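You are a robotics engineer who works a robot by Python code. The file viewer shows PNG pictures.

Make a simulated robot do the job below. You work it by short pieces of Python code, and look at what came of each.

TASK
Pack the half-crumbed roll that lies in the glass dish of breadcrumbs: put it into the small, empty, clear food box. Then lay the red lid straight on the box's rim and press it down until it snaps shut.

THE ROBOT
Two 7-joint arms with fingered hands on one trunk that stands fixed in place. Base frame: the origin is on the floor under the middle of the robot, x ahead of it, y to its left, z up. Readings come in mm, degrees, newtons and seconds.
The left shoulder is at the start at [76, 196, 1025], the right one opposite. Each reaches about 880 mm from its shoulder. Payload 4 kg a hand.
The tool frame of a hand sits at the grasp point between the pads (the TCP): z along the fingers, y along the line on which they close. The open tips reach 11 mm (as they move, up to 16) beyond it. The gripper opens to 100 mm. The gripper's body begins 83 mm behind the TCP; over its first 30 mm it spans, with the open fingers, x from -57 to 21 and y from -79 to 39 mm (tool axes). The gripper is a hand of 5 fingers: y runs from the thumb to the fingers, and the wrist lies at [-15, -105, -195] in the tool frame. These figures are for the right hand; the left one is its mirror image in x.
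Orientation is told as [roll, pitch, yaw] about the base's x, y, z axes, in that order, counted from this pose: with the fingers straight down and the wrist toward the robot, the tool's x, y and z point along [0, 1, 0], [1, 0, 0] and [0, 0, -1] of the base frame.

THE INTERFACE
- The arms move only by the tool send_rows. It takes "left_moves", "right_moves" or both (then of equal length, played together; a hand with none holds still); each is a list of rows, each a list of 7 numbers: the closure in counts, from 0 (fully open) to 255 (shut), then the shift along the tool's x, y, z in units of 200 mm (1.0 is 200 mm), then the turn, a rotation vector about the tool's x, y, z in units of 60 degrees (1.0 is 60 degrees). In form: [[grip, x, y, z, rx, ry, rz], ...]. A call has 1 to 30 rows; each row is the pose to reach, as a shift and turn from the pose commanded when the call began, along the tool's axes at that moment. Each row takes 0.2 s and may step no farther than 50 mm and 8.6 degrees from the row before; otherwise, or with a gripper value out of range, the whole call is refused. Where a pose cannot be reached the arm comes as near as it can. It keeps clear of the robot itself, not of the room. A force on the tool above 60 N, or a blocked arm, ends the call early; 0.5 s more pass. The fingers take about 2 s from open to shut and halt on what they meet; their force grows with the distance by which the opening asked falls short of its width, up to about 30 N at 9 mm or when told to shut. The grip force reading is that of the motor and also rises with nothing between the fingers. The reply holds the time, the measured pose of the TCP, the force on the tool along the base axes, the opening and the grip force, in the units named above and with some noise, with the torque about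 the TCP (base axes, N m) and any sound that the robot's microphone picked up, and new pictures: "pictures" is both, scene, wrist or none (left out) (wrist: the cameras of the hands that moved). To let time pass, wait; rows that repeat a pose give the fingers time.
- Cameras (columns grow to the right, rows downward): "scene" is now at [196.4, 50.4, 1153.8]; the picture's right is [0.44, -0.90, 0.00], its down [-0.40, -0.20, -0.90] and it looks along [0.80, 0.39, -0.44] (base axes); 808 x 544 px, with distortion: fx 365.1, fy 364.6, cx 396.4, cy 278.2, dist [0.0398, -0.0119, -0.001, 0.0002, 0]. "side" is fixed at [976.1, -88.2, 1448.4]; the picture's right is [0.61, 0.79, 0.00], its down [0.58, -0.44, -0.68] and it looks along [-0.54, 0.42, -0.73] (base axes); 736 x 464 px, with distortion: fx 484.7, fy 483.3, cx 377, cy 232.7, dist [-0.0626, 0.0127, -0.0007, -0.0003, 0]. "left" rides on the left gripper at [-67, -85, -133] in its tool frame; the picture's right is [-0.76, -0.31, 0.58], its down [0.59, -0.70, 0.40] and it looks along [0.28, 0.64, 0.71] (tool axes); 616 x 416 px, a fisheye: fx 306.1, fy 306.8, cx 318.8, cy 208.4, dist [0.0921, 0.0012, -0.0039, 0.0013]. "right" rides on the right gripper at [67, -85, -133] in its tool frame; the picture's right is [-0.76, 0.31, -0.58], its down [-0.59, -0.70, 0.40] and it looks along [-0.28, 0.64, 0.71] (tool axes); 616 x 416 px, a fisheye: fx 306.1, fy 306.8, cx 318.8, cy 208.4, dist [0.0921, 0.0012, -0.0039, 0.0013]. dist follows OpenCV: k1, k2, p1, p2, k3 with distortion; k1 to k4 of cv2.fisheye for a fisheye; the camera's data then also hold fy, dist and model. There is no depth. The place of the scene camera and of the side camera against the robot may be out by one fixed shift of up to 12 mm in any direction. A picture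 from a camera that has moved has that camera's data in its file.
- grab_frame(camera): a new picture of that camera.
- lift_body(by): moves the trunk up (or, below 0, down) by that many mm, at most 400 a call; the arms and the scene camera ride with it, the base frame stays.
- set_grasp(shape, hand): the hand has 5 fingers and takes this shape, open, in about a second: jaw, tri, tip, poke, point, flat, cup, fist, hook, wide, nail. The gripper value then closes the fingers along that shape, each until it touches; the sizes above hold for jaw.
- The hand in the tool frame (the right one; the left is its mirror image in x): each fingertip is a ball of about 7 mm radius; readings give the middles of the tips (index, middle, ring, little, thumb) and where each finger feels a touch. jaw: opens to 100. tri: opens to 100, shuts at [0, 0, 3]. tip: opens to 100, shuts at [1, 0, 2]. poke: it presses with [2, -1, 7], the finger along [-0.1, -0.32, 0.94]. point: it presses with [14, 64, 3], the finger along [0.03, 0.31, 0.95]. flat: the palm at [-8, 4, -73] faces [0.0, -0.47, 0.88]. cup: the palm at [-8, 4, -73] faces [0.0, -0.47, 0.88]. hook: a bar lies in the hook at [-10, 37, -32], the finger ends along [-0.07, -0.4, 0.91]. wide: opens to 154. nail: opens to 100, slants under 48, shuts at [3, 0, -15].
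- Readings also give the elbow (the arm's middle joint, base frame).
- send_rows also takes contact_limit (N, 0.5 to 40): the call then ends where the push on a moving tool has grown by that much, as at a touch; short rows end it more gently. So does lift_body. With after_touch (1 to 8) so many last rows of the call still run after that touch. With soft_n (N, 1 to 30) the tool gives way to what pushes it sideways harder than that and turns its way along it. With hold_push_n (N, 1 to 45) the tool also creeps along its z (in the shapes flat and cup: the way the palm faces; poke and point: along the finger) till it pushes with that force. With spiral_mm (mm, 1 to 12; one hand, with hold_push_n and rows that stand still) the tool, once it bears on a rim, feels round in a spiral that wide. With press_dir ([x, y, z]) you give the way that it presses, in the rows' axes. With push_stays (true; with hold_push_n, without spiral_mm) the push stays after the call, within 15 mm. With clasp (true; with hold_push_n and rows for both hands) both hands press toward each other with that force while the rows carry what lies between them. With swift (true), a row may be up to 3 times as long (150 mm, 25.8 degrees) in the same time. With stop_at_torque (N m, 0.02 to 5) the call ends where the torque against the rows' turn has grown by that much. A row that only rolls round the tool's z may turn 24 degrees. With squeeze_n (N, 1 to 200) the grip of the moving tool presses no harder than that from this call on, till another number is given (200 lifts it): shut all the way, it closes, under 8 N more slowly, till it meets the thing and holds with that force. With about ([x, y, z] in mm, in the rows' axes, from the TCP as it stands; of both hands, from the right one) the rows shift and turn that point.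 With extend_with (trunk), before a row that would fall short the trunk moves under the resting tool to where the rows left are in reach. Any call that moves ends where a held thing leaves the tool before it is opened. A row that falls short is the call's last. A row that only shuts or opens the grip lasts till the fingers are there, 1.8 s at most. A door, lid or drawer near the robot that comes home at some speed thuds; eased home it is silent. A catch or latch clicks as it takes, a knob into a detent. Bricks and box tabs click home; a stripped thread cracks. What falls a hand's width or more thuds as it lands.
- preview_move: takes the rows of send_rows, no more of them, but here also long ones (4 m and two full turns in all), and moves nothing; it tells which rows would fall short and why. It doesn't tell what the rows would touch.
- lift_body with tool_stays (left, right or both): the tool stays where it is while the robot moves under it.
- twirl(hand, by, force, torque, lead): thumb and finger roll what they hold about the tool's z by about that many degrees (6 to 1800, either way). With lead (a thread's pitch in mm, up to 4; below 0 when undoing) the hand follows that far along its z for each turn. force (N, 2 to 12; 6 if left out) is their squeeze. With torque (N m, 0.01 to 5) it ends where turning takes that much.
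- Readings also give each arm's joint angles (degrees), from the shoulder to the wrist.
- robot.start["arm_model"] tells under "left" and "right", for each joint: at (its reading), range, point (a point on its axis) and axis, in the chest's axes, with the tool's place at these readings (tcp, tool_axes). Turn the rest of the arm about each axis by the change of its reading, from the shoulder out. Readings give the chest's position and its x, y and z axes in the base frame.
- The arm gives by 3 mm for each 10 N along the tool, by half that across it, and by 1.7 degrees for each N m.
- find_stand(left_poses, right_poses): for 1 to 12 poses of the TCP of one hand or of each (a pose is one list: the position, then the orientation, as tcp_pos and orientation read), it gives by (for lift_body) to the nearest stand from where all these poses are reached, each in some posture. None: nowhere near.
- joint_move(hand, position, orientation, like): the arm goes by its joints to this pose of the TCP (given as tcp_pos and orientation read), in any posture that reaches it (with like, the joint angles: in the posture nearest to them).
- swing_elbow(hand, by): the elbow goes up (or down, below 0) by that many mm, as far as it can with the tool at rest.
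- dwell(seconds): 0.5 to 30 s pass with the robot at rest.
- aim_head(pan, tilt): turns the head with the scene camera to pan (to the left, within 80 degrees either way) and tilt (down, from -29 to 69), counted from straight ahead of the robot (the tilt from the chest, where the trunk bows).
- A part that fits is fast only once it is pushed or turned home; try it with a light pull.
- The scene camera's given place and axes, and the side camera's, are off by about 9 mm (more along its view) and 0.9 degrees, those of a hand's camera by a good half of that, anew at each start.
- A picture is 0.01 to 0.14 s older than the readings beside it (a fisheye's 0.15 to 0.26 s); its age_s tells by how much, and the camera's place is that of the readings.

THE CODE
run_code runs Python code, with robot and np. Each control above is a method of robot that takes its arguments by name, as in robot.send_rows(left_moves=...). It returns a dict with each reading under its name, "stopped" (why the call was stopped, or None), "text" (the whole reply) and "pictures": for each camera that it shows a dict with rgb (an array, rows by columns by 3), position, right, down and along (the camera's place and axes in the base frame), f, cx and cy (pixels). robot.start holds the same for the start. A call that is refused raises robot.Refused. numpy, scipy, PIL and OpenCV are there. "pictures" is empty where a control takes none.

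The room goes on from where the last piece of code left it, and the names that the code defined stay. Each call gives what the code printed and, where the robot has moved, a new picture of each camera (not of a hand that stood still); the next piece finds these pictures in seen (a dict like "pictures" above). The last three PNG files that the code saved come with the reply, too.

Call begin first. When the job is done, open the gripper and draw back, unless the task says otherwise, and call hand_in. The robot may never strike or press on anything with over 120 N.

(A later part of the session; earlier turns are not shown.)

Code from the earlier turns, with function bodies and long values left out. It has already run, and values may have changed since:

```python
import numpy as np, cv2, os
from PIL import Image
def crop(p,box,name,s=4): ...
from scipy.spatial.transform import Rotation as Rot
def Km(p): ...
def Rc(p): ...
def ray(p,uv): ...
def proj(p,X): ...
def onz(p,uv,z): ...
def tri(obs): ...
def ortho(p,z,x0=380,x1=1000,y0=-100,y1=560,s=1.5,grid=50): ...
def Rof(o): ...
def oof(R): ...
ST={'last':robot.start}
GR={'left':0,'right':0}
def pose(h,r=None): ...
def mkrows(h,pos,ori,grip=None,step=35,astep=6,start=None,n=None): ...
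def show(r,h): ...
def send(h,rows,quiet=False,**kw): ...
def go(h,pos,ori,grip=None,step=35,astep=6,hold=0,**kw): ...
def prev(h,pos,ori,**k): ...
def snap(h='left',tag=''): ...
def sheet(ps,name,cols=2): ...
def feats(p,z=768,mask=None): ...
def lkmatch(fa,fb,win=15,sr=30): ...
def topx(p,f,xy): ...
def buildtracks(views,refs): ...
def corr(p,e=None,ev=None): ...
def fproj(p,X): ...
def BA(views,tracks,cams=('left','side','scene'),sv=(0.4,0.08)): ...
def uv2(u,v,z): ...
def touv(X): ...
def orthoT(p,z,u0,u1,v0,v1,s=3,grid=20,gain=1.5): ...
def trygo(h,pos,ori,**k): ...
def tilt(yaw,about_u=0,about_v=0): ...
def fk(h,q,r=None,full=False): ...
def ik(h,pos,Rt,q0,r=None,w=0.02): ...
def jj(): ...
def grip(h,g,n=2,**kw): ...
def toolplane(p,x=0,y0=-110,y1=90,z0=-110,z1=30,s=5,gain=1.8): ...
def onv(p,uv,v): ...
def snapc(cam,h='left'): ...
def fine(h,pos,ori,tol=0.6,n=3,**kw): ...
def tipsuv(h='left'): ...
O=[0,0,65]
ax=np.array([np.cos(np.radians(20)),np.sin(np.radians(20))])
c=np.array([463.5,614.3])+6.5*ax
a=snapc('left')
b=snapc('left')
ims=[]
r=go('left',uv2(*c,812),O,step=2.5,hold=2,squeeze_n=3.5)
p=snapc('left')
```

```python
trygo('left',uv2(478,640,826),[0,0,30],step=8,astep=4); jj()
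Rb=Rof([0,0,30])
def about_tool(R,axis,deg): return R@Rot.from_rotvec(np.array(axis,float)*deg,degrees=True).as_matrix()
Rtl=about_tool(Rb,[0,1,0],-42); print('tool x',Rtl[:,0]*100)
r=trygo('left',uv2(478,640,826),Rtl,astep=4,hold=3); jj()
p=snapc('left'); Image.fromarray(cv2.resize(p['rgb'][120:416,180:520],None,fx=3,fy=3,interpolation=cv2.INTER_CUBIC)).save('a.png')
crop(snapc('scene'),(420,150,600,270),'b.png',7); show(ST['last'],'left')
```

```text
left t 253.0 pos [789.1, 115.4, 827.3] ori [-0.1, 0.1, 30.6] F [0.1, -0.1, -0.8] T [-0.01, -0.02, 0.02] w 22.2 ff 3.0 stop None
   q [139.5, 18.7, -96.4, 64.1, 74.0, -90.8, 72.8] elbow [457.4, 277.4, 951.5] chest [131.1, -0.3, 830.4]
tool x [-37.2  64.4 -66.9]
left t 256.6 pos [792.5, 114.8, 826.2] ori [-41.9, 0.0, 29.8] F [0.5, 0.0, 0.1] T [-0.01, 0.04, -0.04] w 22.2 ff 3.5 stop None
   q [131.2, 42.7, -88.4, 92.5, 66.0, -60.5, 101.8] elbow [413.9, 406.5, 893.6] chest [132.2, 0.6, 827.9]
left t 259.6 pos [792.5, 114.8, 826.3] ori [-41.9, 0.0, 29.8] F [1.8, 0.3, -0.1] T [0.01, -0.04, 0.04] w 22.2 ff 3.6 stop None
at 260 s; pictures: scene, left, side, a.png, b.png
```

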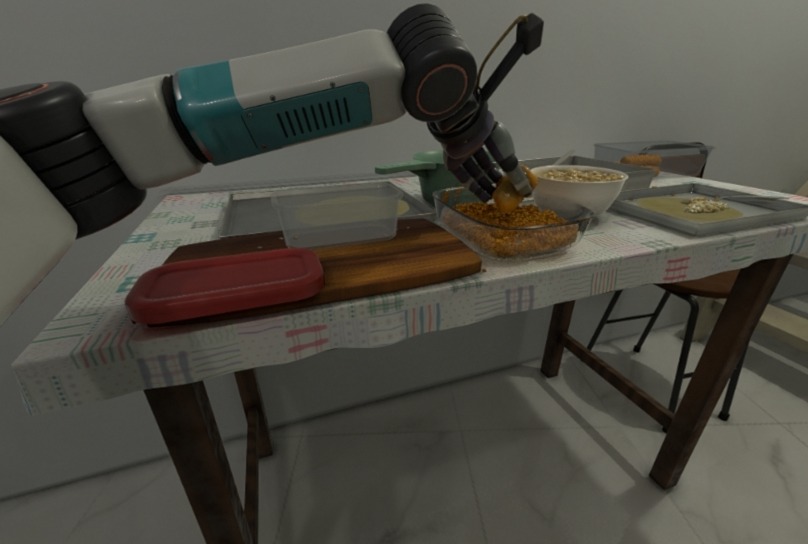

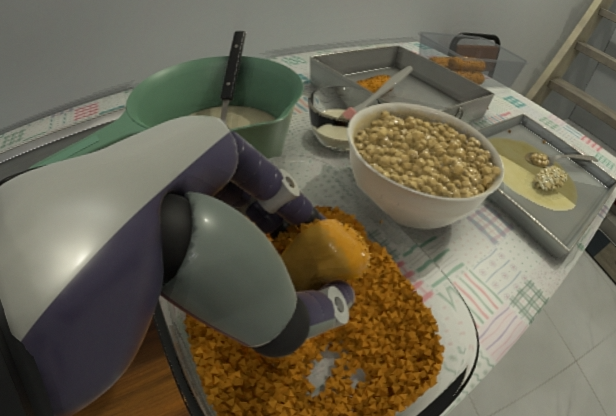

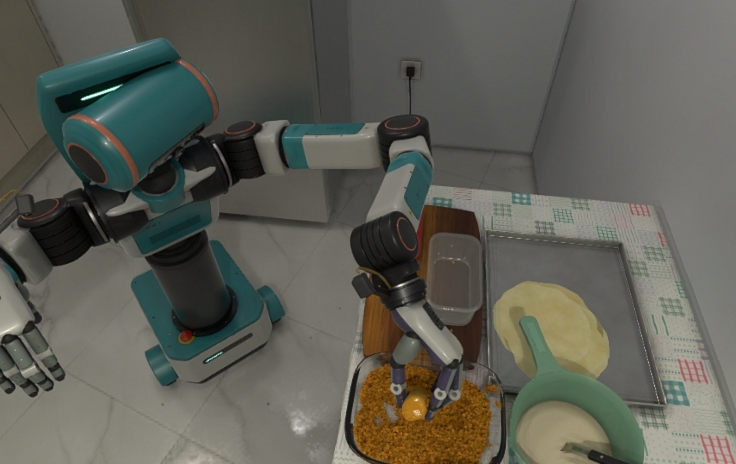

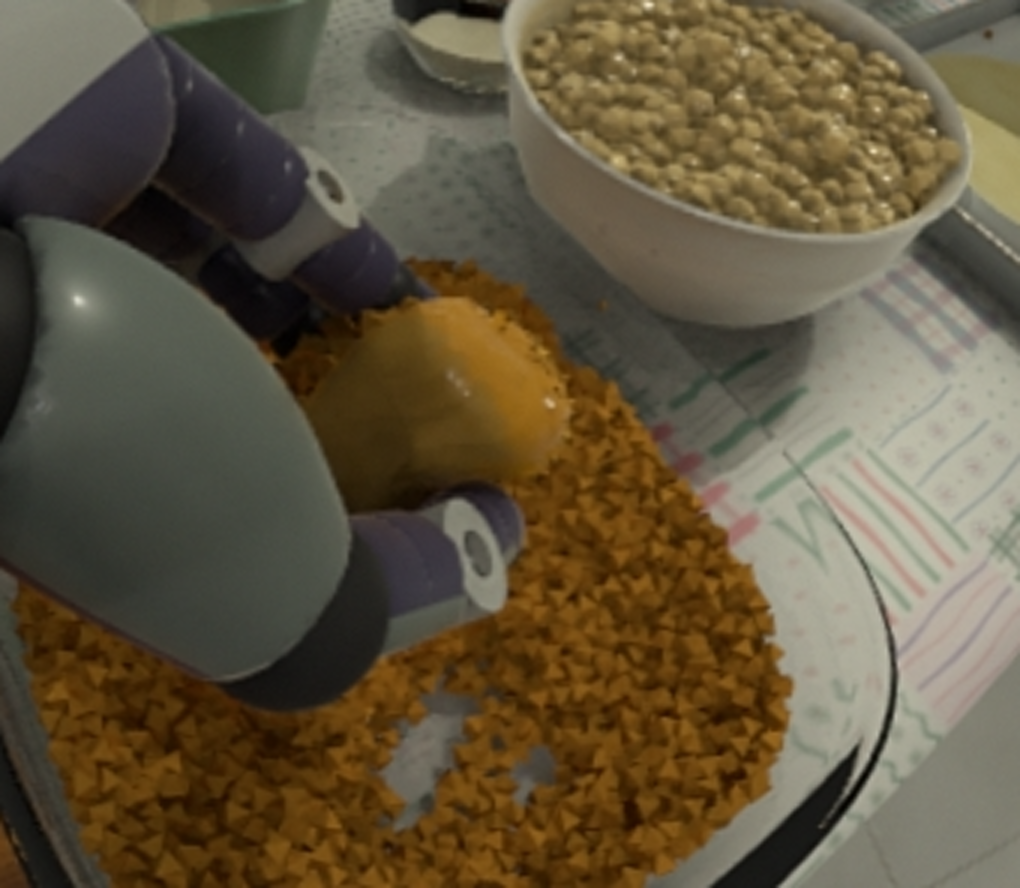

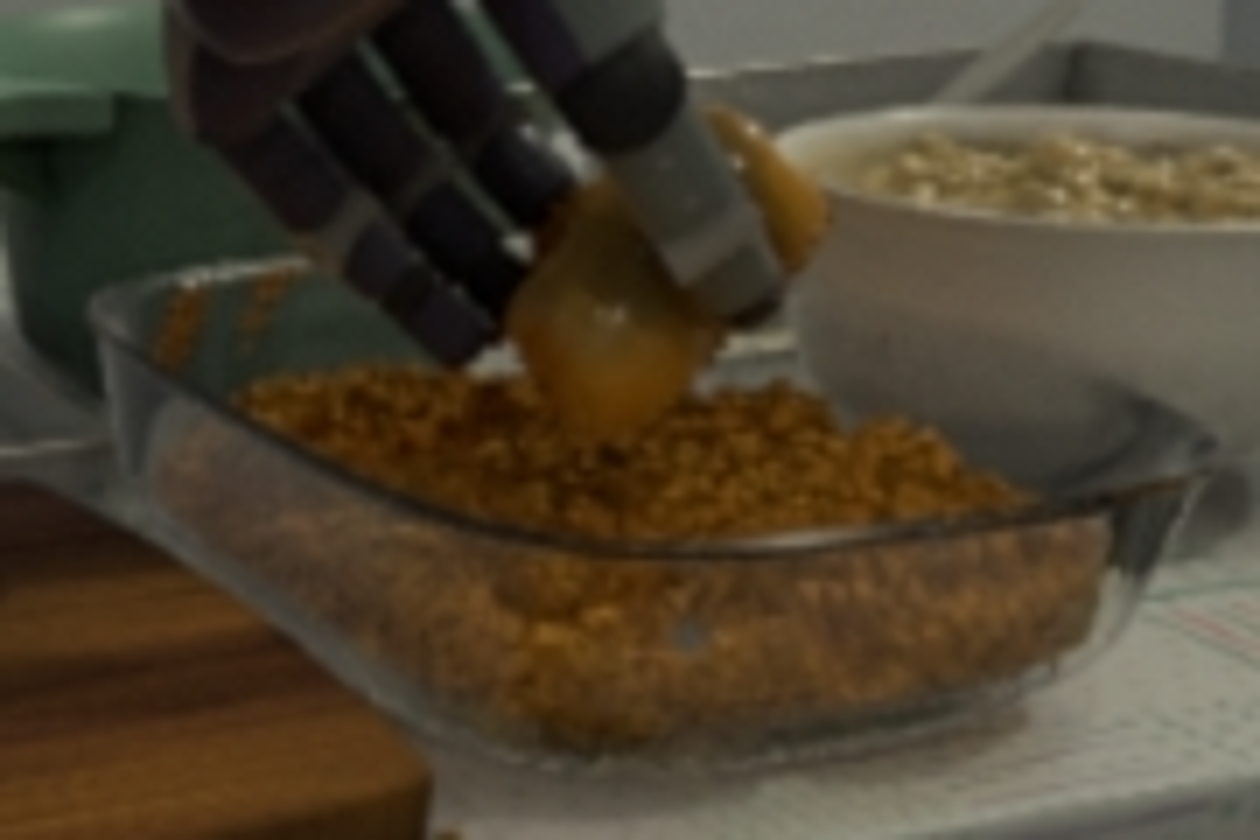

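```python
trygo('left',uv2(475,645,835),[0,0,10],astep=4,step=8); jj()
trygo('left',uv2(470,645,862),[0,0,-58],astep=4,step=8); jj()
ps=snapc('scene'); pd=snapc('side'); pl=snapc('left'); print(ST['last']['left_fingertips']); show(ST['last'],'left')
def toolview(p,ax,val,r1,r2,s=6,gain=2):
    # plane tool[ax]=val ; horizontal r1, vertical r2 over the remaining axes in order
    o=[i for i in range(3) if i!=ax]
    a=np.arange(r1[0],r1[1],1/s); b=np.arange(r2[0],r2[1],1/s); BB,AA=np.meshgrid(b,a,indexing='ij')
    T=np.zeros((AA.size,3)); T[:,ax]=val; T[:,o[0]]=AA.ravel(); T[:,o[1]]=BB.ravel()
    uv=proj(p,p['tcp']+T@p['Rt'].T).astype(np.float32)
    im=cv2.remap(p['rgb'],uv[:,0].reshape(AA.shape),uv[:,1].reshape(AA.shape),cv2.INTER_CUBIC)
    im=np.ascontiguousarray(np.clip(im.astype(float)*gain,0,255).astype(np.uint8))
    for z in range(r2[0],r2[1],10):
        cv2.putText(im,str(z),(2,(z-r2[0])*s+4),0,0.35,(0,255,255),1)
        for y in range(r1[0],r1[1],10): cv2.drawMarker(im,((y-r1[0])*s,(z-r2[0])*s),(0,255,255),0,3,1)
    for y in range(r1[0],r1[1],10): cv2.putText(im,str(y),((y-r1[0])*s-10,10),0,0.35,(0,255,255),1)
    return im
for p in (ps,pd,pl): print((p['position']-p['tcp'])@p['Rt'])
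sheet([toolview(ps,0,0,(-60,60),(-70,30)),toolview(pd,1,10,(-50,70),(-70,30),gain=1.3),toolview(pl,2,-8,(-50,70),(-50,50)),toolview(pd,2,-5,(-50,70),(-50,50),gain=1.3)],'a.png')
```

```text
left t 267.7 pos [791.7, 118.9, 834.2] ori [0.3, 0.1, 9.8] F [-0.1, 0.2, -0.3] T [-0.01, 0.04, 0.0] w 22.2 ff 3.7 stop None
   q [138.2, 24.6, -93.2, 68.2, 77.2, -81.5, 53.4] elbow [447.6, 311.0, 946.6] chest [131.2, 0.0, 832.8]
left t 272.2 pos [788.0, 122.6, 860.4] ori [0.0, -0.3, -58.0] F [0.1, -1.3, -1.2] T [-0.02, 0.01, -0.04] w 22.2 ff 3.9 stop None
   q [132.3, 21.1, -74.8, 40.3, 106.0, -84.8, -34.0] elbow [460.5, 292.3, 919.1] chest [131.0, -0.7, 829.4]
[[-5.5, 18.5, 4.5], [10.6, 18.2, 3.6], [28.4, 14.6, 1.6], [41.5, 14.6, -11.9], [-0.7, -19.3, 2.5]]
left t 275.9 pos [788.9, 125.0, 861.7] ori [0.0, -0.2, -57.9] F [0.4, -1.6, -1.6] T [0.03, 0.01, -0.02] w 22.2 ff 3.1 stop None
[-489.4 -203.2  -78.9]
[  34.7  281.  -588. ]
[ -62.9  -79.7 -122.8]
at 277 s; pictures: scene, left, side, a.png
```

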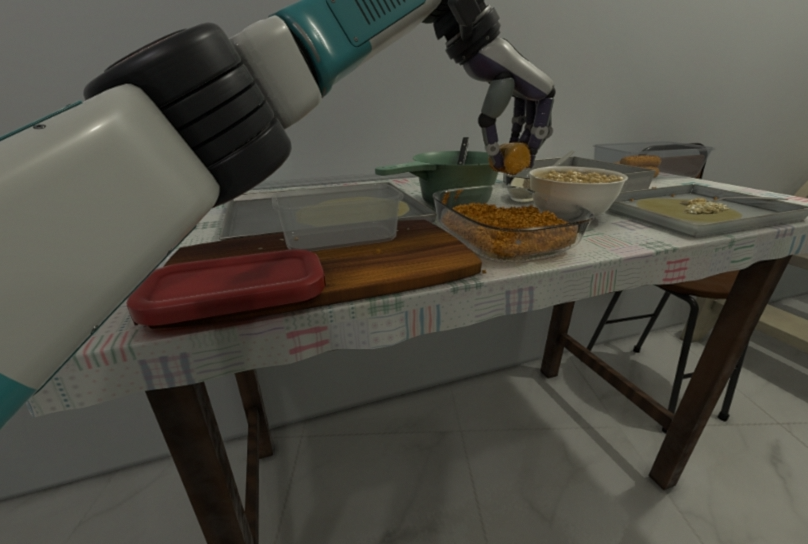

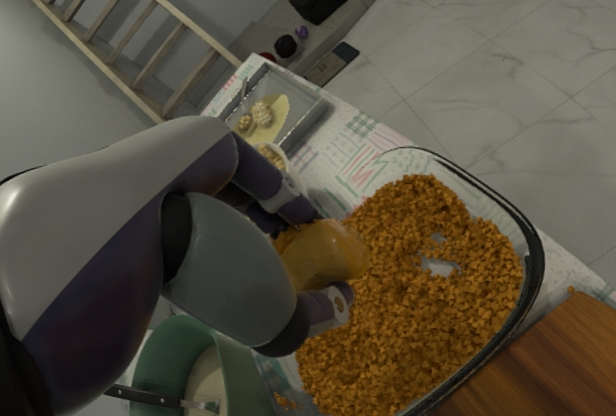

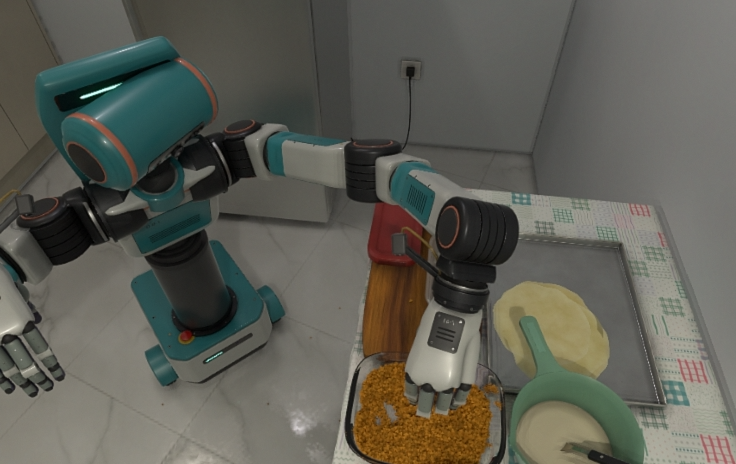

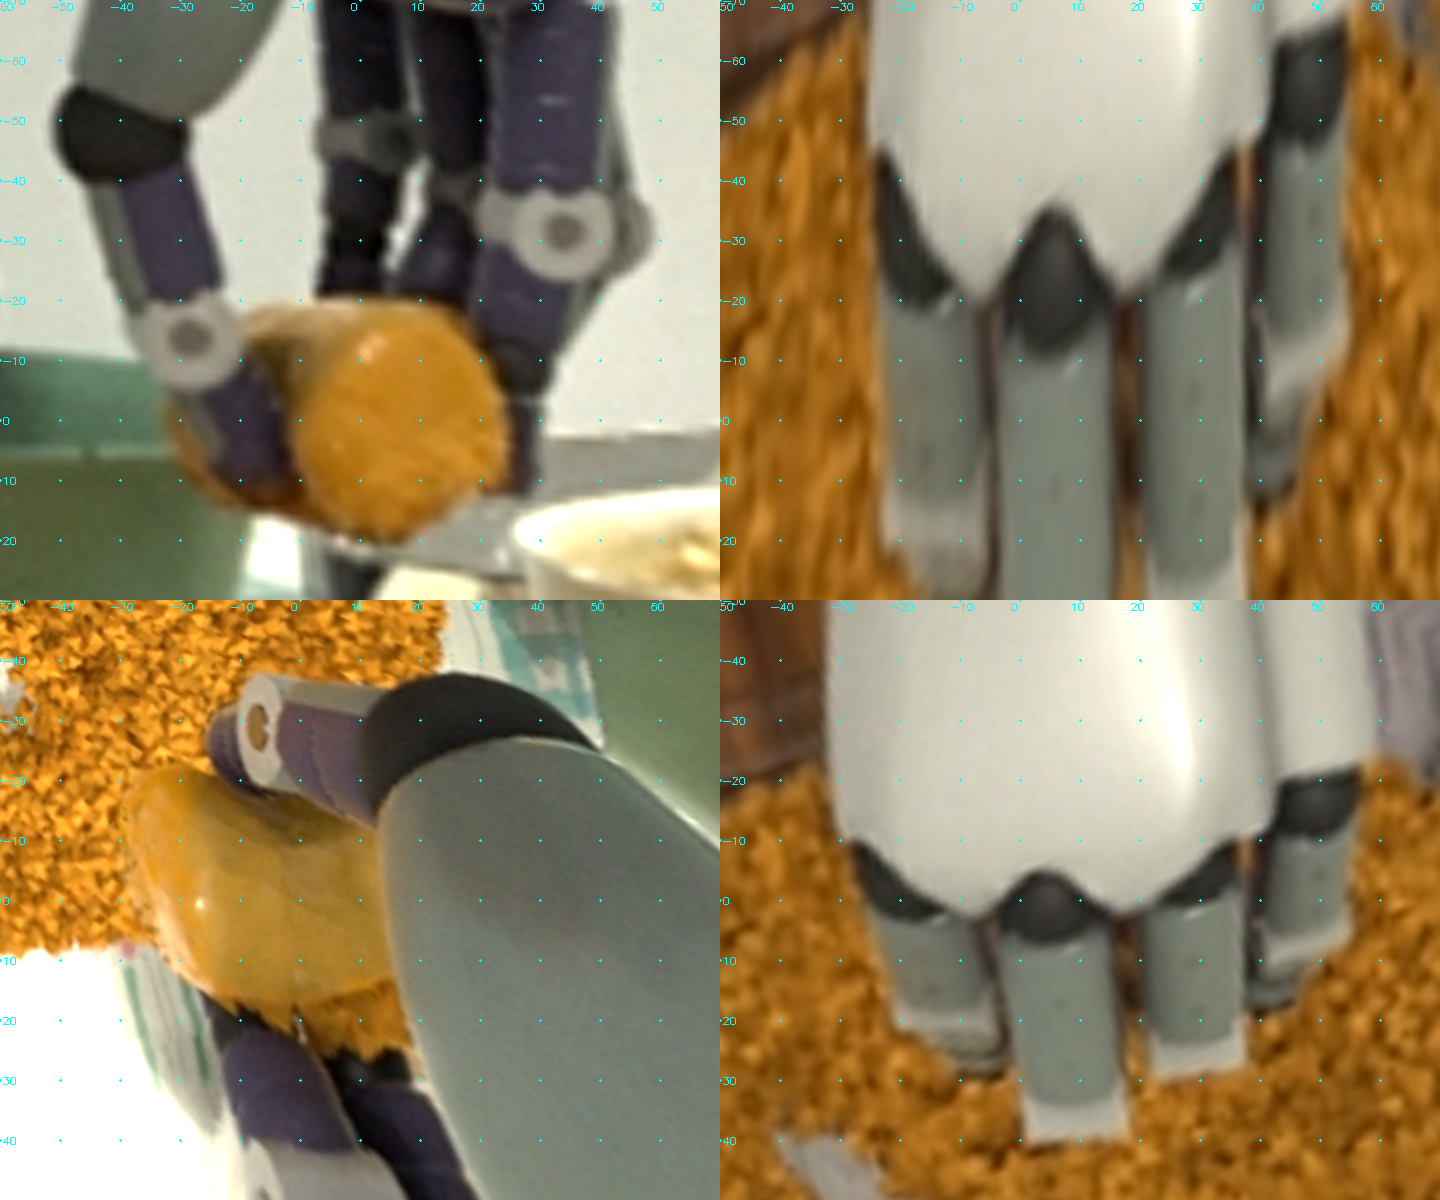

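```python
O=[0,0,-63]
r=trygo('left',uv2(238,679.3,868),O,step=12,astep=3); jj()
fine('left',uv2(238,679.3,856),O,step=5)
ps=snapc('scene'); pd=snapc('side'); pl=snapc('left'); show(ST['last'],'left')
crop(ps,(240,100,440,270),'a.png',6); crop(pd,(390,190,530,340),'b.png',6)
Image.fromarray(orthoT(pl,826,140,340,620,750,s=5,grid=10)).save('c.png')
```

```text
left t 285.7 pos [648.0, 310.5, 867.4] ori [0.1, 0.1, -63.0] F [0.3, -2.5, 0.0] T [0.0, -0.01, -0.04] w 22.2 ff 3.3 stop None
   q [131.3, 56.5, -71.2, 73.6, 114.6, -94.3, -36.3] elbow [351.0, 467.0, 888.6] chest [130.3, -0.1, 831.2]
  at uvz [237.8 679.9 855.9] [0.2, 0.2, -63.5] F [1.2, -1.2, -1.2] w 22.2 None
left t 292.6 pos [649.0, 312.6, 856.0] ori [0.2, 0.1, -63.5] F [1.3, -1.8, -0.5] T [-0.02, -0.01, -0.02] w 22.2 ff 3.9 stop None
at 294 s; pictures: scene, left, side, a.png, b.png, c.png
```

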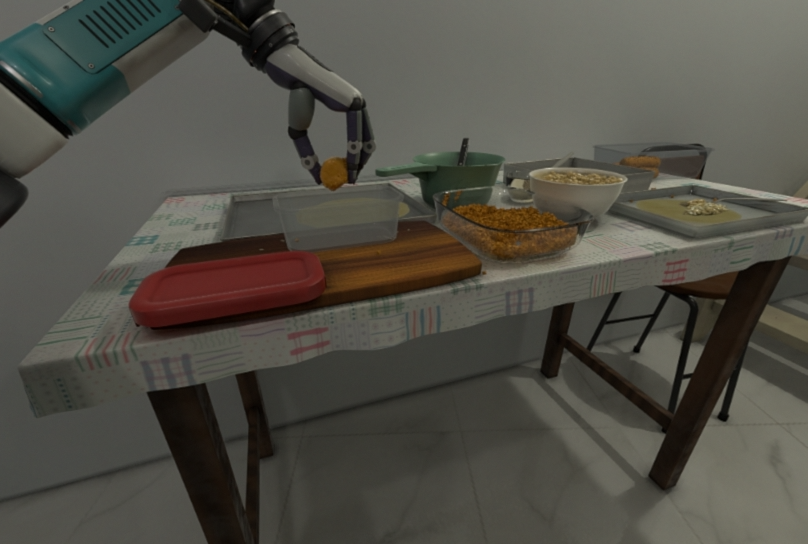

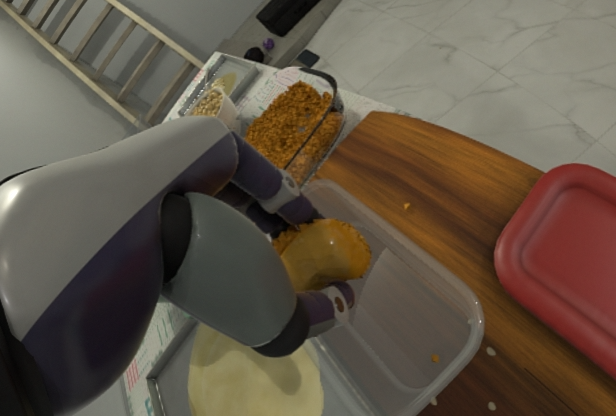

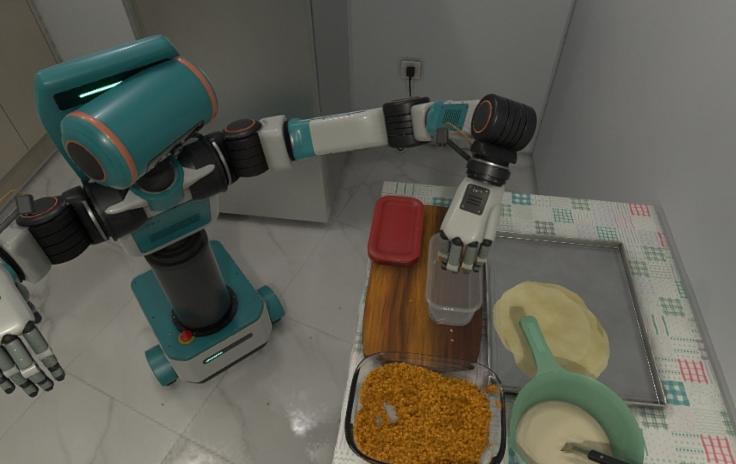

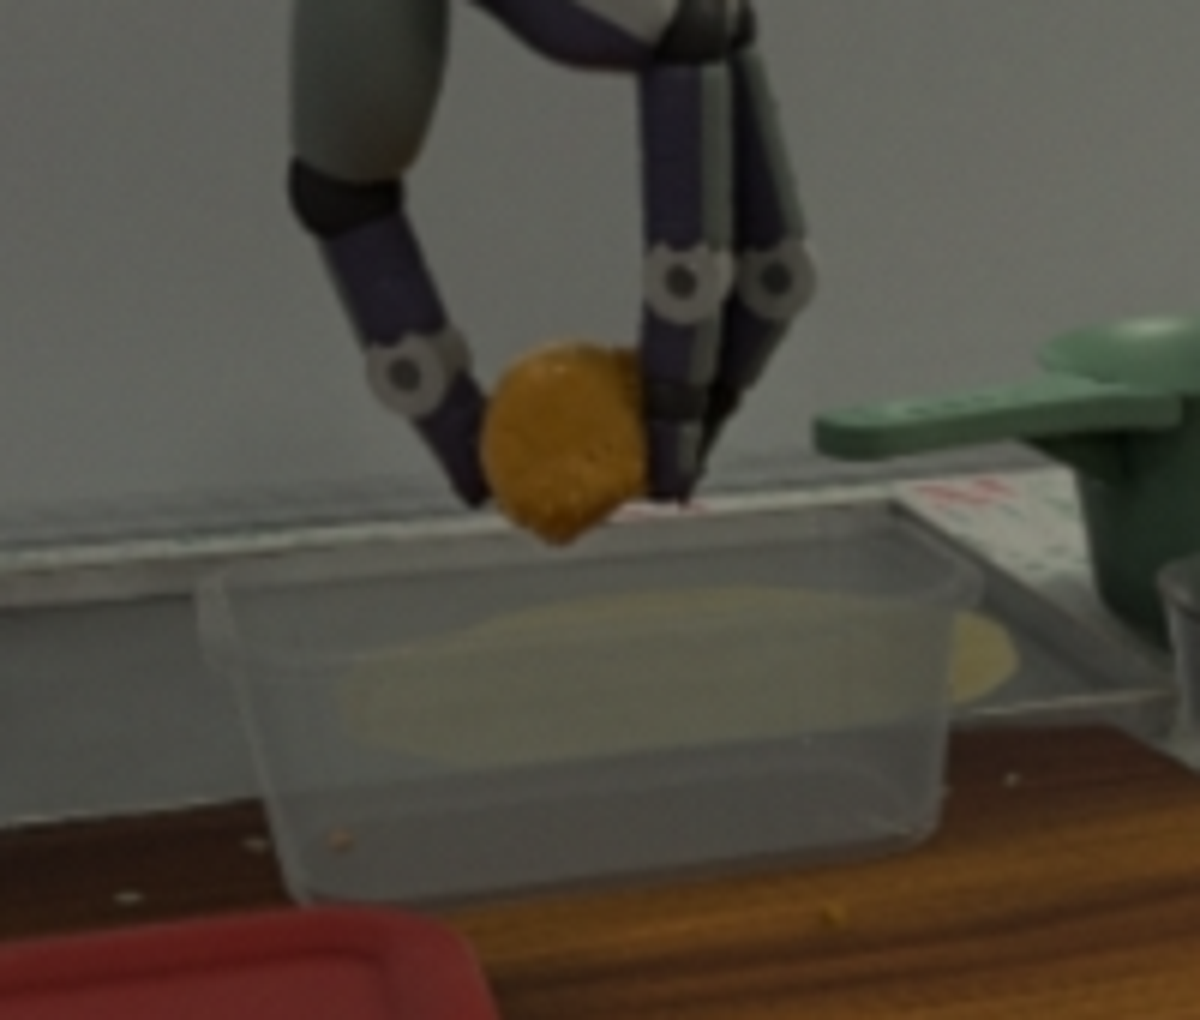

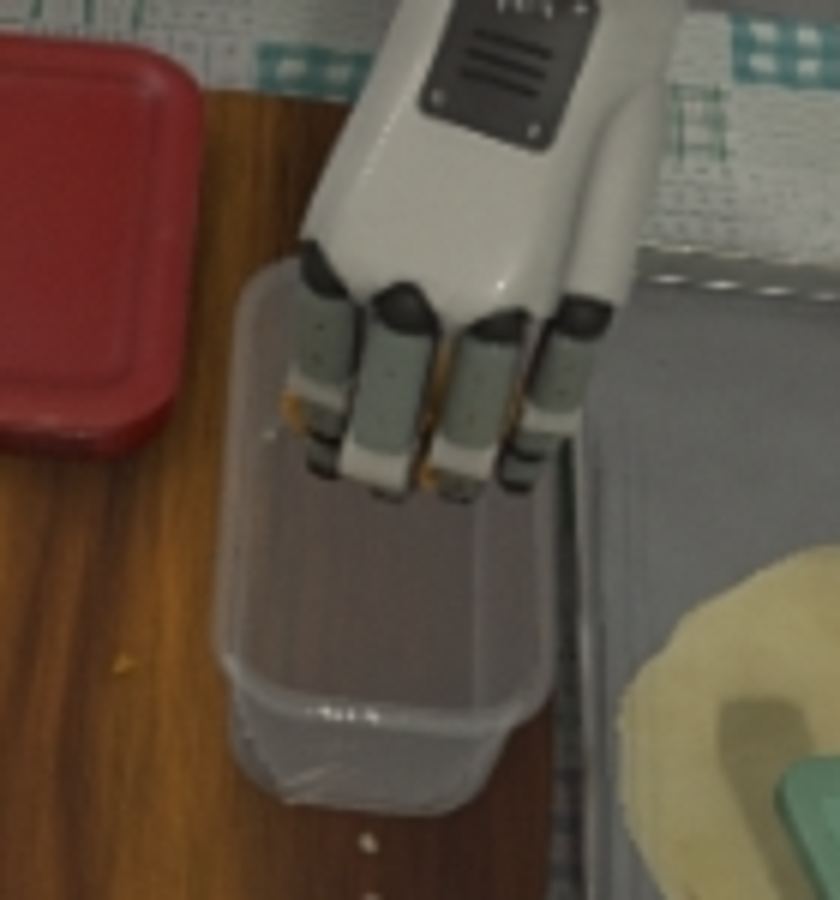

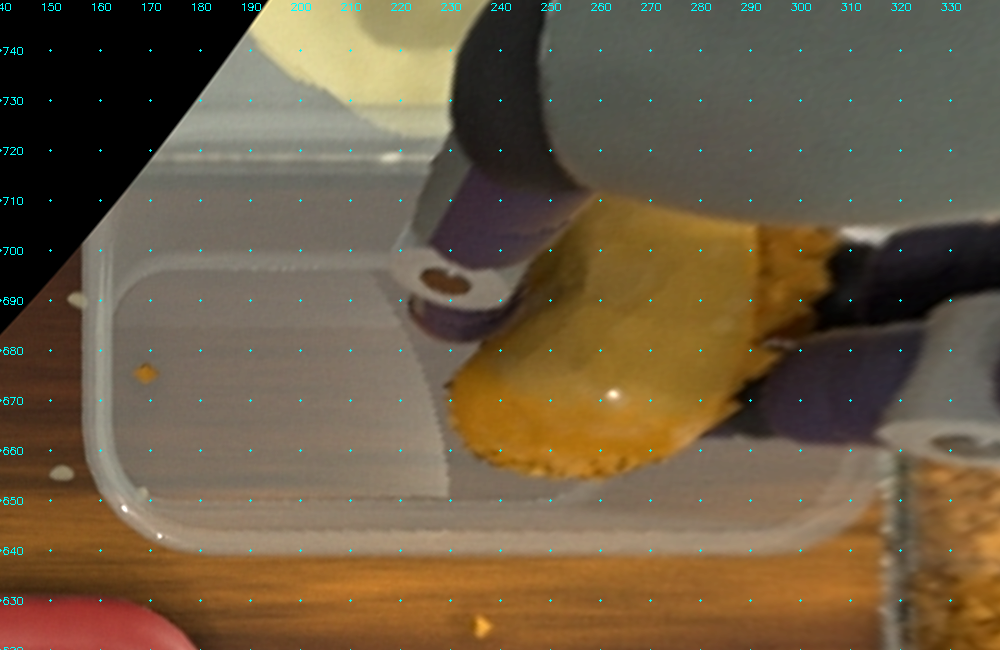

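```python
r=go('left',uv2(238,679.3,812),O,step=3,contact_limit=2.5); jj(); print(touv(r['left_tcp_pos']))
if not r['stopped']:
    r=go('left',uv2(238,679.5,791),O,step=2,contact_limit=2); jj(); print(touv(r['left_tcp_pos']))
ps=snapc('scene'); pd=snapc('side'); pl=snapc('left'); show(ST['last'],'left')
crop(ps,(240,130,440,270),'a.png',6); crop(pd,(390,190,530,340),'b.png',6)
Image.fromarray(orthoT(pl,826,140,340,620,750,s=5,grid=10)).save('c.png')
```

```text
left t 301.1 pos [648.0, 311.0, 810.9] ori [0.1, 0.2, -63.1] F [1.2, -1.5, 0.2] T [0.01, 0.0, 0.01] w 22.2 ff 3.8 stop None
   q [124.3, 60.5, -70.8, 80.4, 113.7, -88.3, -37.0] elbow [337.7, 481.4, 863.0] chest [130.1, -0.0, 831.3]
[238.3 678.1 810.9]
left t 304.0 pos [648.6, 312.2, 790.6] ori [0.0, -0.1, -62.6] F [0.5, -0.9, -0.1] T [-0.03, 0.02, -0.01] w 20.8 ff 3.8 stop None
   q [124.5, 62.3, -74.0, 82.1, 114.8, -85.1, -37.9] elbow [332.6, 485.4, 858.8] chest [131.6, -0.2, 829.0]
[237.9 679.4 790.6]
left t 307.7 pos [648.7, 312.2, 790.6] ori [0.0, -0.1, -62.6] F [0.0, -0.9, -0.2] T [-0.02, -0.03, 0.0] w 20.4 ff 0.7 stop None
at 309 s; pictures: scene, left, side, a.png, b.png, c.png
```

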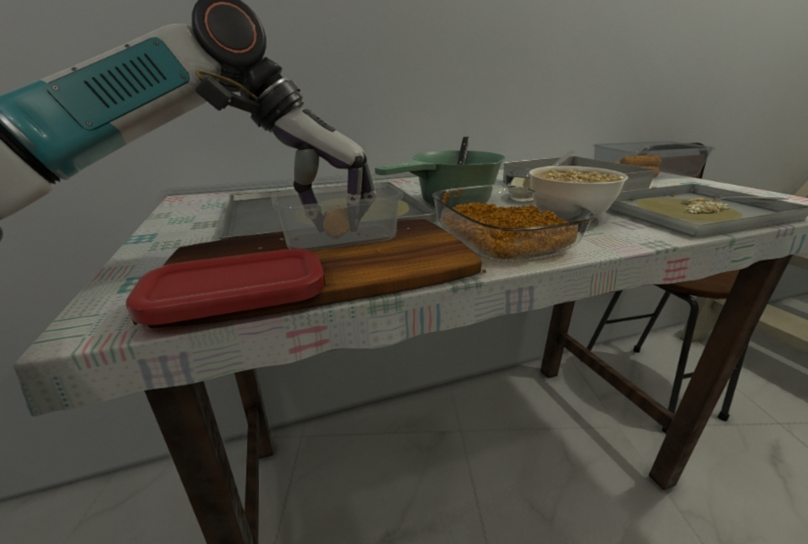

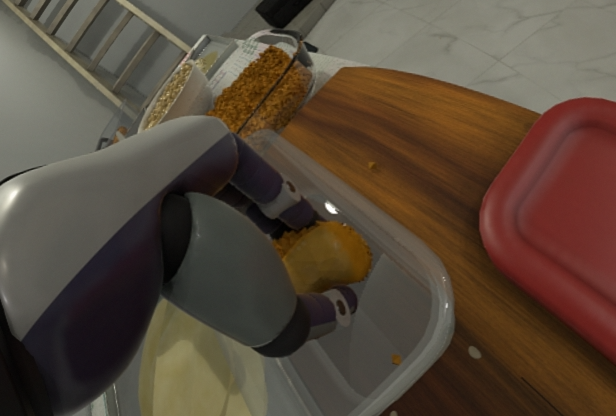

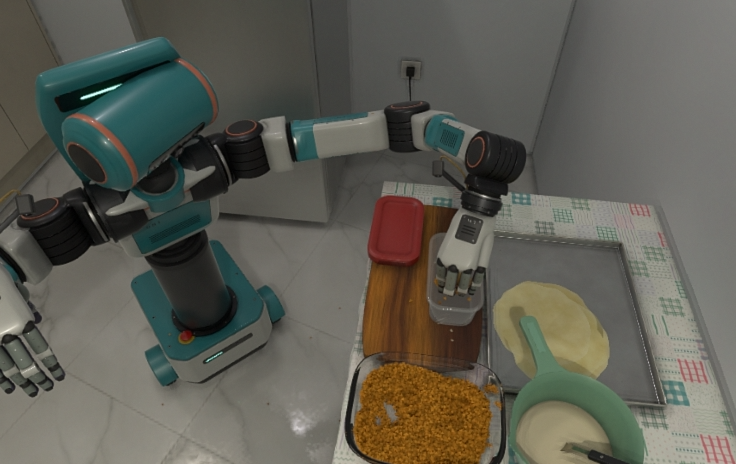

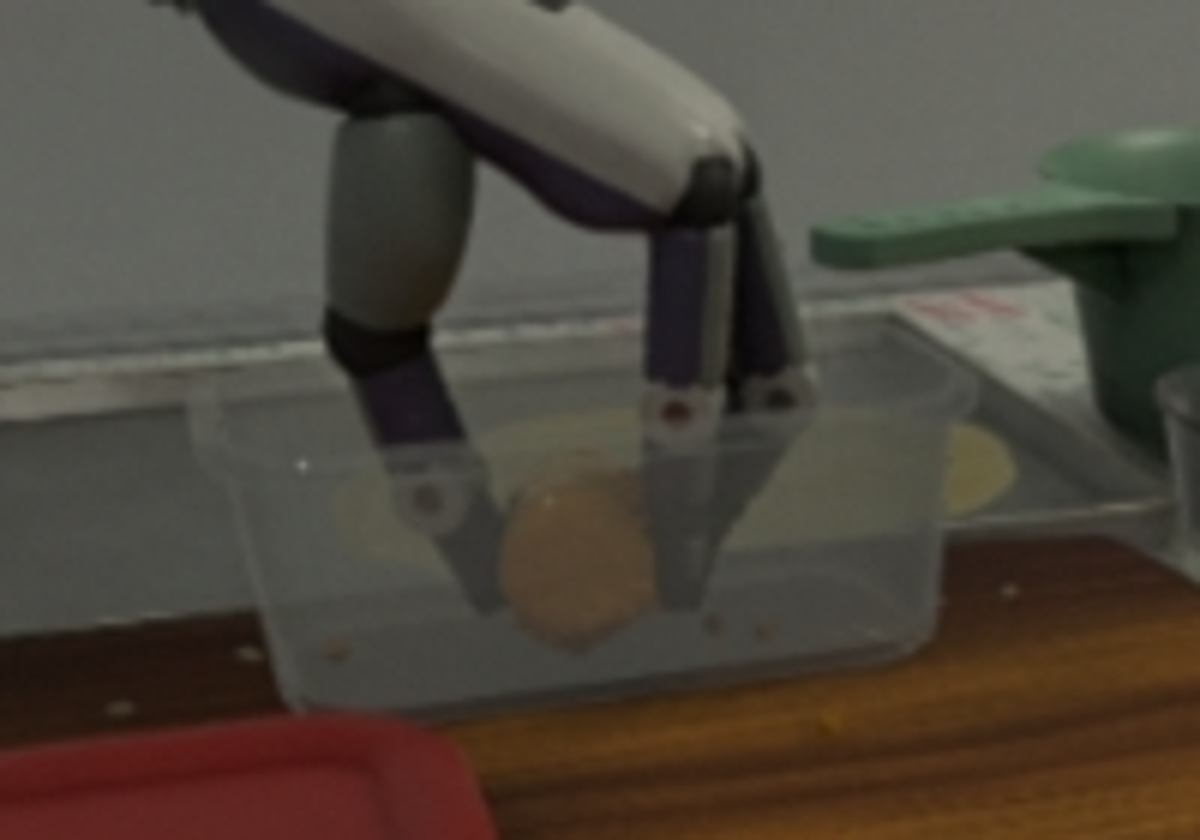

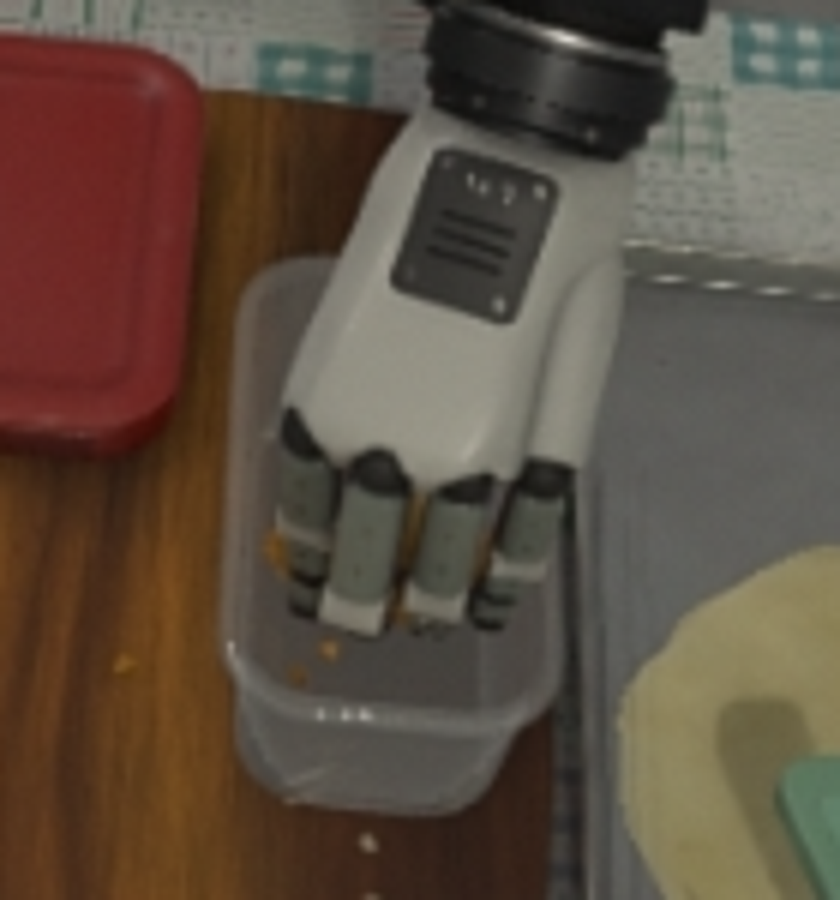

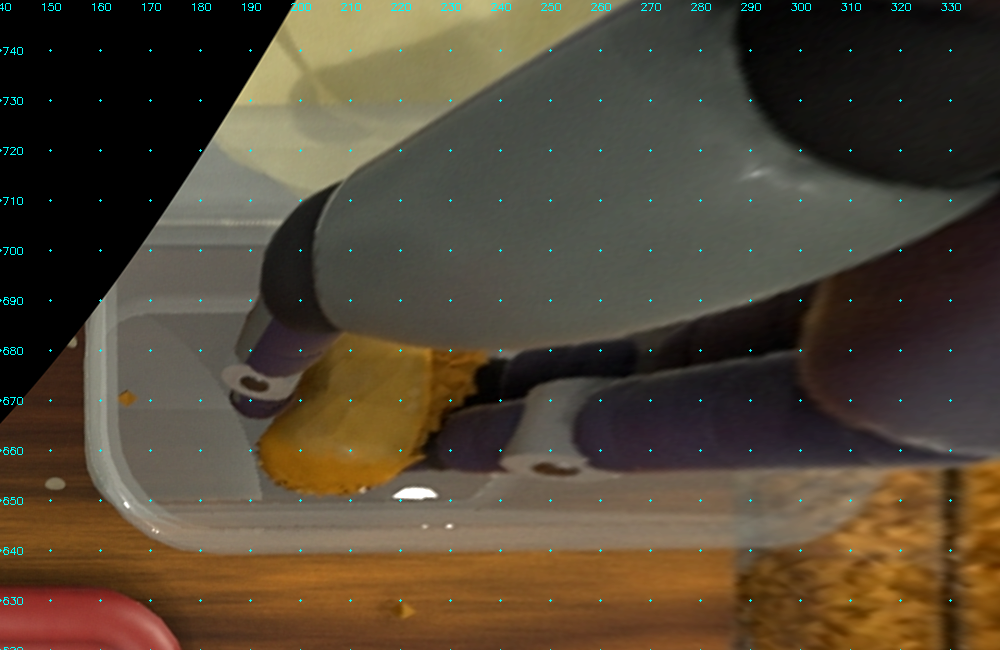

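```python
r=send('left',[[204,-0.5/200*(i+1)/2,0,3/200*(i+1)/2,0,0,0] for i in range(2)],contact_limit=2)
r=send('left',[[g,0,0,0,0,0,0] for g in (180,160,140,140)])
ps=snapc('scene'); pl=snapc('left'); a=pl
r=go('left',uv2(238,679,815),O,step=3,contact_limit=3)
ps2=snapc('scene'); pl=snapc('left')
sheet([cv2.resize(x['rgb'][130:270,240:440],None,fx=3.5,fy=3.5,interpolation=cv2.INTER_CUBIC) for x in (ps,ps2)],'a.png')
sheet([cv2.resize(x['rgb'][160:416,220:500],None,fx=2.5,fy=2.5,interpolation=cv2.INTER_CUBIC) for x in (a,pl)],'b.png')
```

```text
left t 313.4 pos [649.0, 311.2, 788.5] ori [0.0, -0.1, -62.6] F [0.4, -0.7, -0.5] T [0.02, -0.01, -0.04] w 20.4 ff 0.4 stop None
left t 315.8 pos [648.8, 311.4, 788.9] ori [0.0, -0.1, -62.6] F [0.1, 0.1, 0.0] T [0.02, 0.02, 0.0] w 44.8 ff 0.1 stop None
left t 319.4 pos [647.6, 312.0, 814.8] ori [-0.2, -0.1, -63.1] F [0.2, 0.1, 0.5] T [0.02, 0.0, 0.02] w 44.8 ff 0.0 stop None
at 321 s; pictures: scene, left, side, a.png, b.png
```

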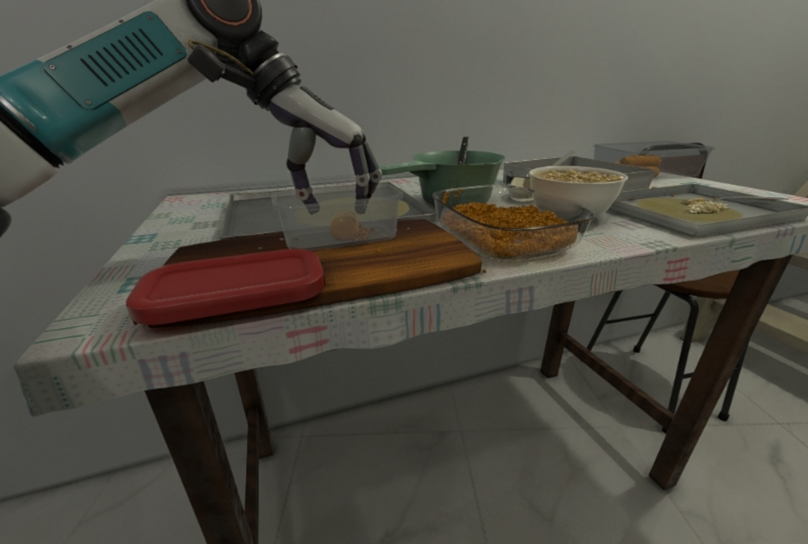

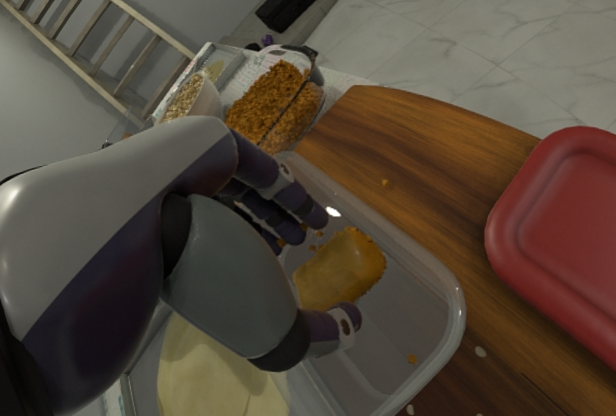

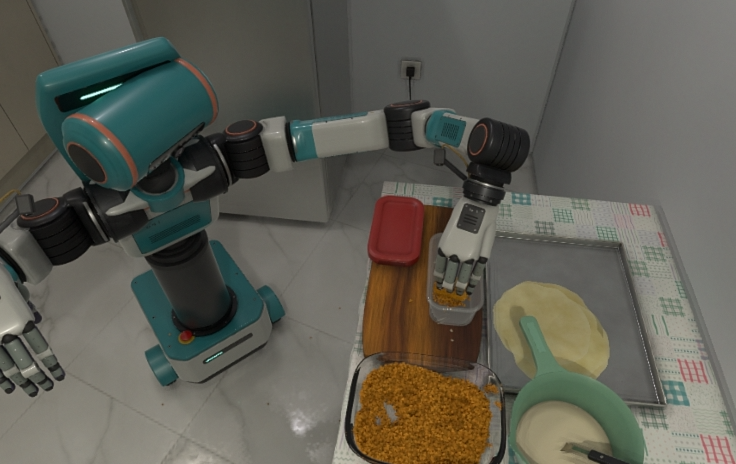

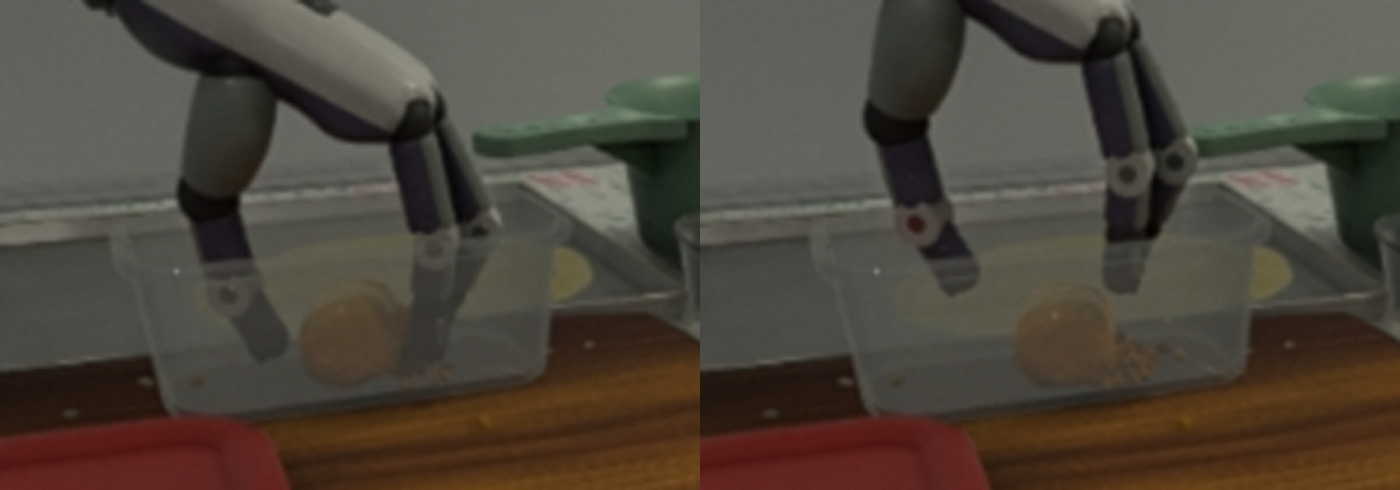

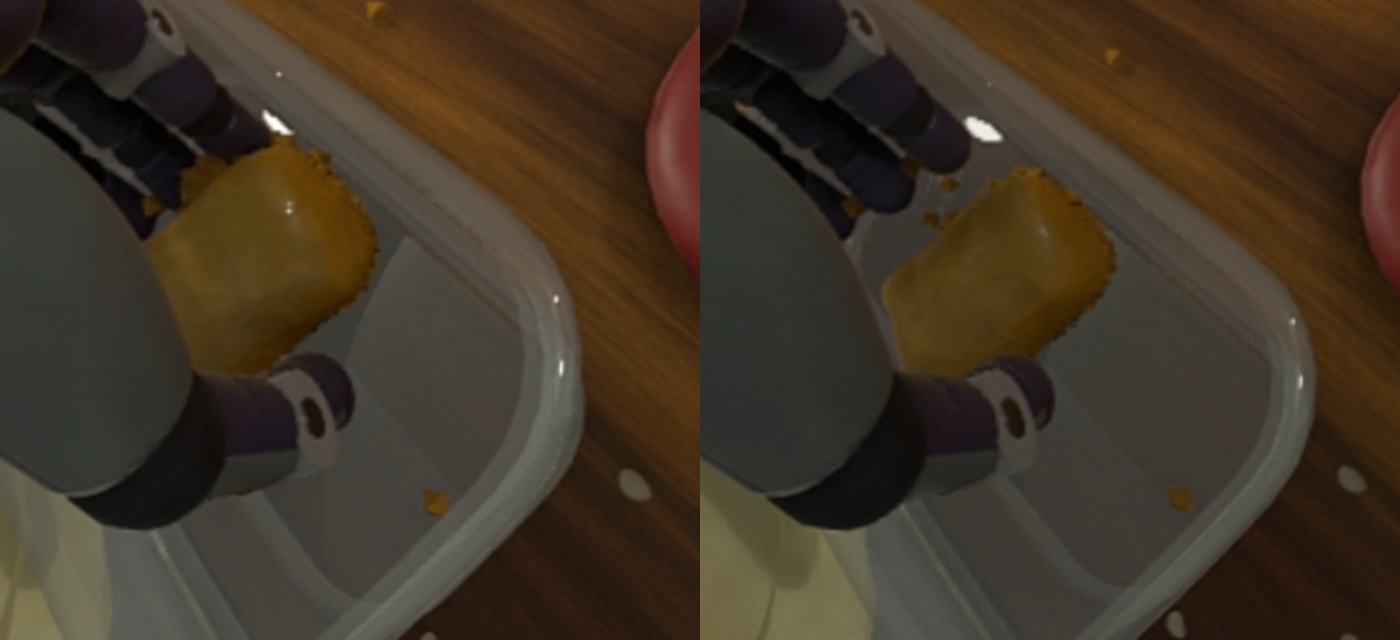

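```python
go('left',uv2(238,679,875),O,step=6)
trygo('left',uv2(460,650,850),[0,0,-30],step=20,astep=5); 
send('left',[[0,0,0,0,0,0,0]]*3,squeeze_n=200)
r=robot.set_grasp(shape='wide',hand='left'); ST['last']=r; GR['left']=0; print(r['left_fingertips'],r['left_gripper_width']); jj()
def chest(by):
    s=by/200; a=np.radians(25.9+(10.9-25.9)*s)
    return {'chest position':[130.8+(56.7-130.8)*s,0,829.9+198*s],'chest axes':[[np.cos(a),0,-np.sin(a)],[0,1,0],[np.sin(a),0,np.cos(a)]]}
for by in (0,100,200):
    for nm,pos in [('lid',uv2(113,578,778)),('lid up',uv2(113,578,860)),('box up',uv2(240,685,860)),('box',uv2(240,685,820))]:
        q,e,mg=ik('left',pos,Rof([0,0,45]),np.array([135,60,-90,105,75,-100,90.]),r=chest(by))
        print(by,nm,q,round(e,1),round(mg),'elbow',fk('left',q,chest(by),full=True)[2][3])
```

```text
left t 323.4 pos [648.2, 312.6, 874.0] ori [-0.2, -0.1, -63.1] F [0.2, -0.2, 0.3] T [0.0, -0.02, -0.01] w 45.0 ff 0.2 stop None
left t 326.3 pos [784.3, 136.2, 850.7] ori [0.1, 0.2, -29.8] F [-0.1, 0.0, 0.0] T [0.0, 0.0, 0.02] w 45.0 ff 0.1 stop None
left t 328.5 pos [784.3, 133.9, 851.2] ori [0.1, 0.1, -29.9] F [0.0, -0.4, 0.5] T [0.01, 0.02, 0.02] w 99.5 ff 0.1 stop None
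[[-6.1, 82.3, -19.7], [10.7, 82.3, -14.9], [28.0, 83.1, -17.9], [46.4, 73.6, -38.5], [1.1, -85.0, -13.3]] 151.9
   q [131.3, 29.6, -79.6, 61.8, 91.3, -76.1, 4.2] elbow [445.5, 337.3, 922.7] chest [128.6, -1.3, 837.4]
0 lid [ 138.1   76.4  -80.8  136.    77.9 -114.9   94.8] 0.0 0 elbow [248.6 522.5 867.9]
0 lid up [ 168.3   70.4 -101.4  126.4   88.1 -115.    90.4] 0.0 0 elbow [240.8 509.3 931.7]
0 box up [ 146.4   52.6  -92.1   96.8   72.9 -106.9   80.1] 0.0 8 elbow [349.5 450.1 939.1]
0 box [ 142.3   54.9  -92.3  101.3   70.7 -104.7   83.3] 0.0 10 elbow [348.2 459.3 919.4]
100 lid [ 117.2   76.7  -89.1  136.2   61.7 -103.1   99. ] 0.0 8 elbow [219.9 523.  940.4]
100 lid up [ 132.4   73.8  -89.7  131.6   73.  -109.3   94.3] 0.0 6 elbow [226.6 517.1 974.3]
100 box up [129.   53.2 -96.2  98.2  66.4 -97.   85.2] 0.0 18 elbow [ 328.8  452.6 1001.2]
100 box [124.   54.4 -95.7 100.6  63.  -94.9  87.8] 0.0 20 elbow [329.4 457.5 980.5]
200 lid [ 90.5  72.3 -88.4 129.2  46.2 -93.7 102.4] 0.0 15 elbow [ 207.1  513.8 1001.4]
200 lid up [109.5  72.6 -93.7 129.7  58.3 -98.7  98.6] 0.0 14 elbow [ 206.3  514.5 1042.4]
200 box up [107.8  50.8 -94.8  93.5  57.4 -88.7  87.8] 0.0 26 elbow [ 315.1  442.7 1050.9]
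200 box [101.6  51.  -92.6  93.7  53.3 -87.   89.4] 0.0 28 elbow [ 315.8  443.4 1026.2]
at 330 s; pictures: scene, left, side
```

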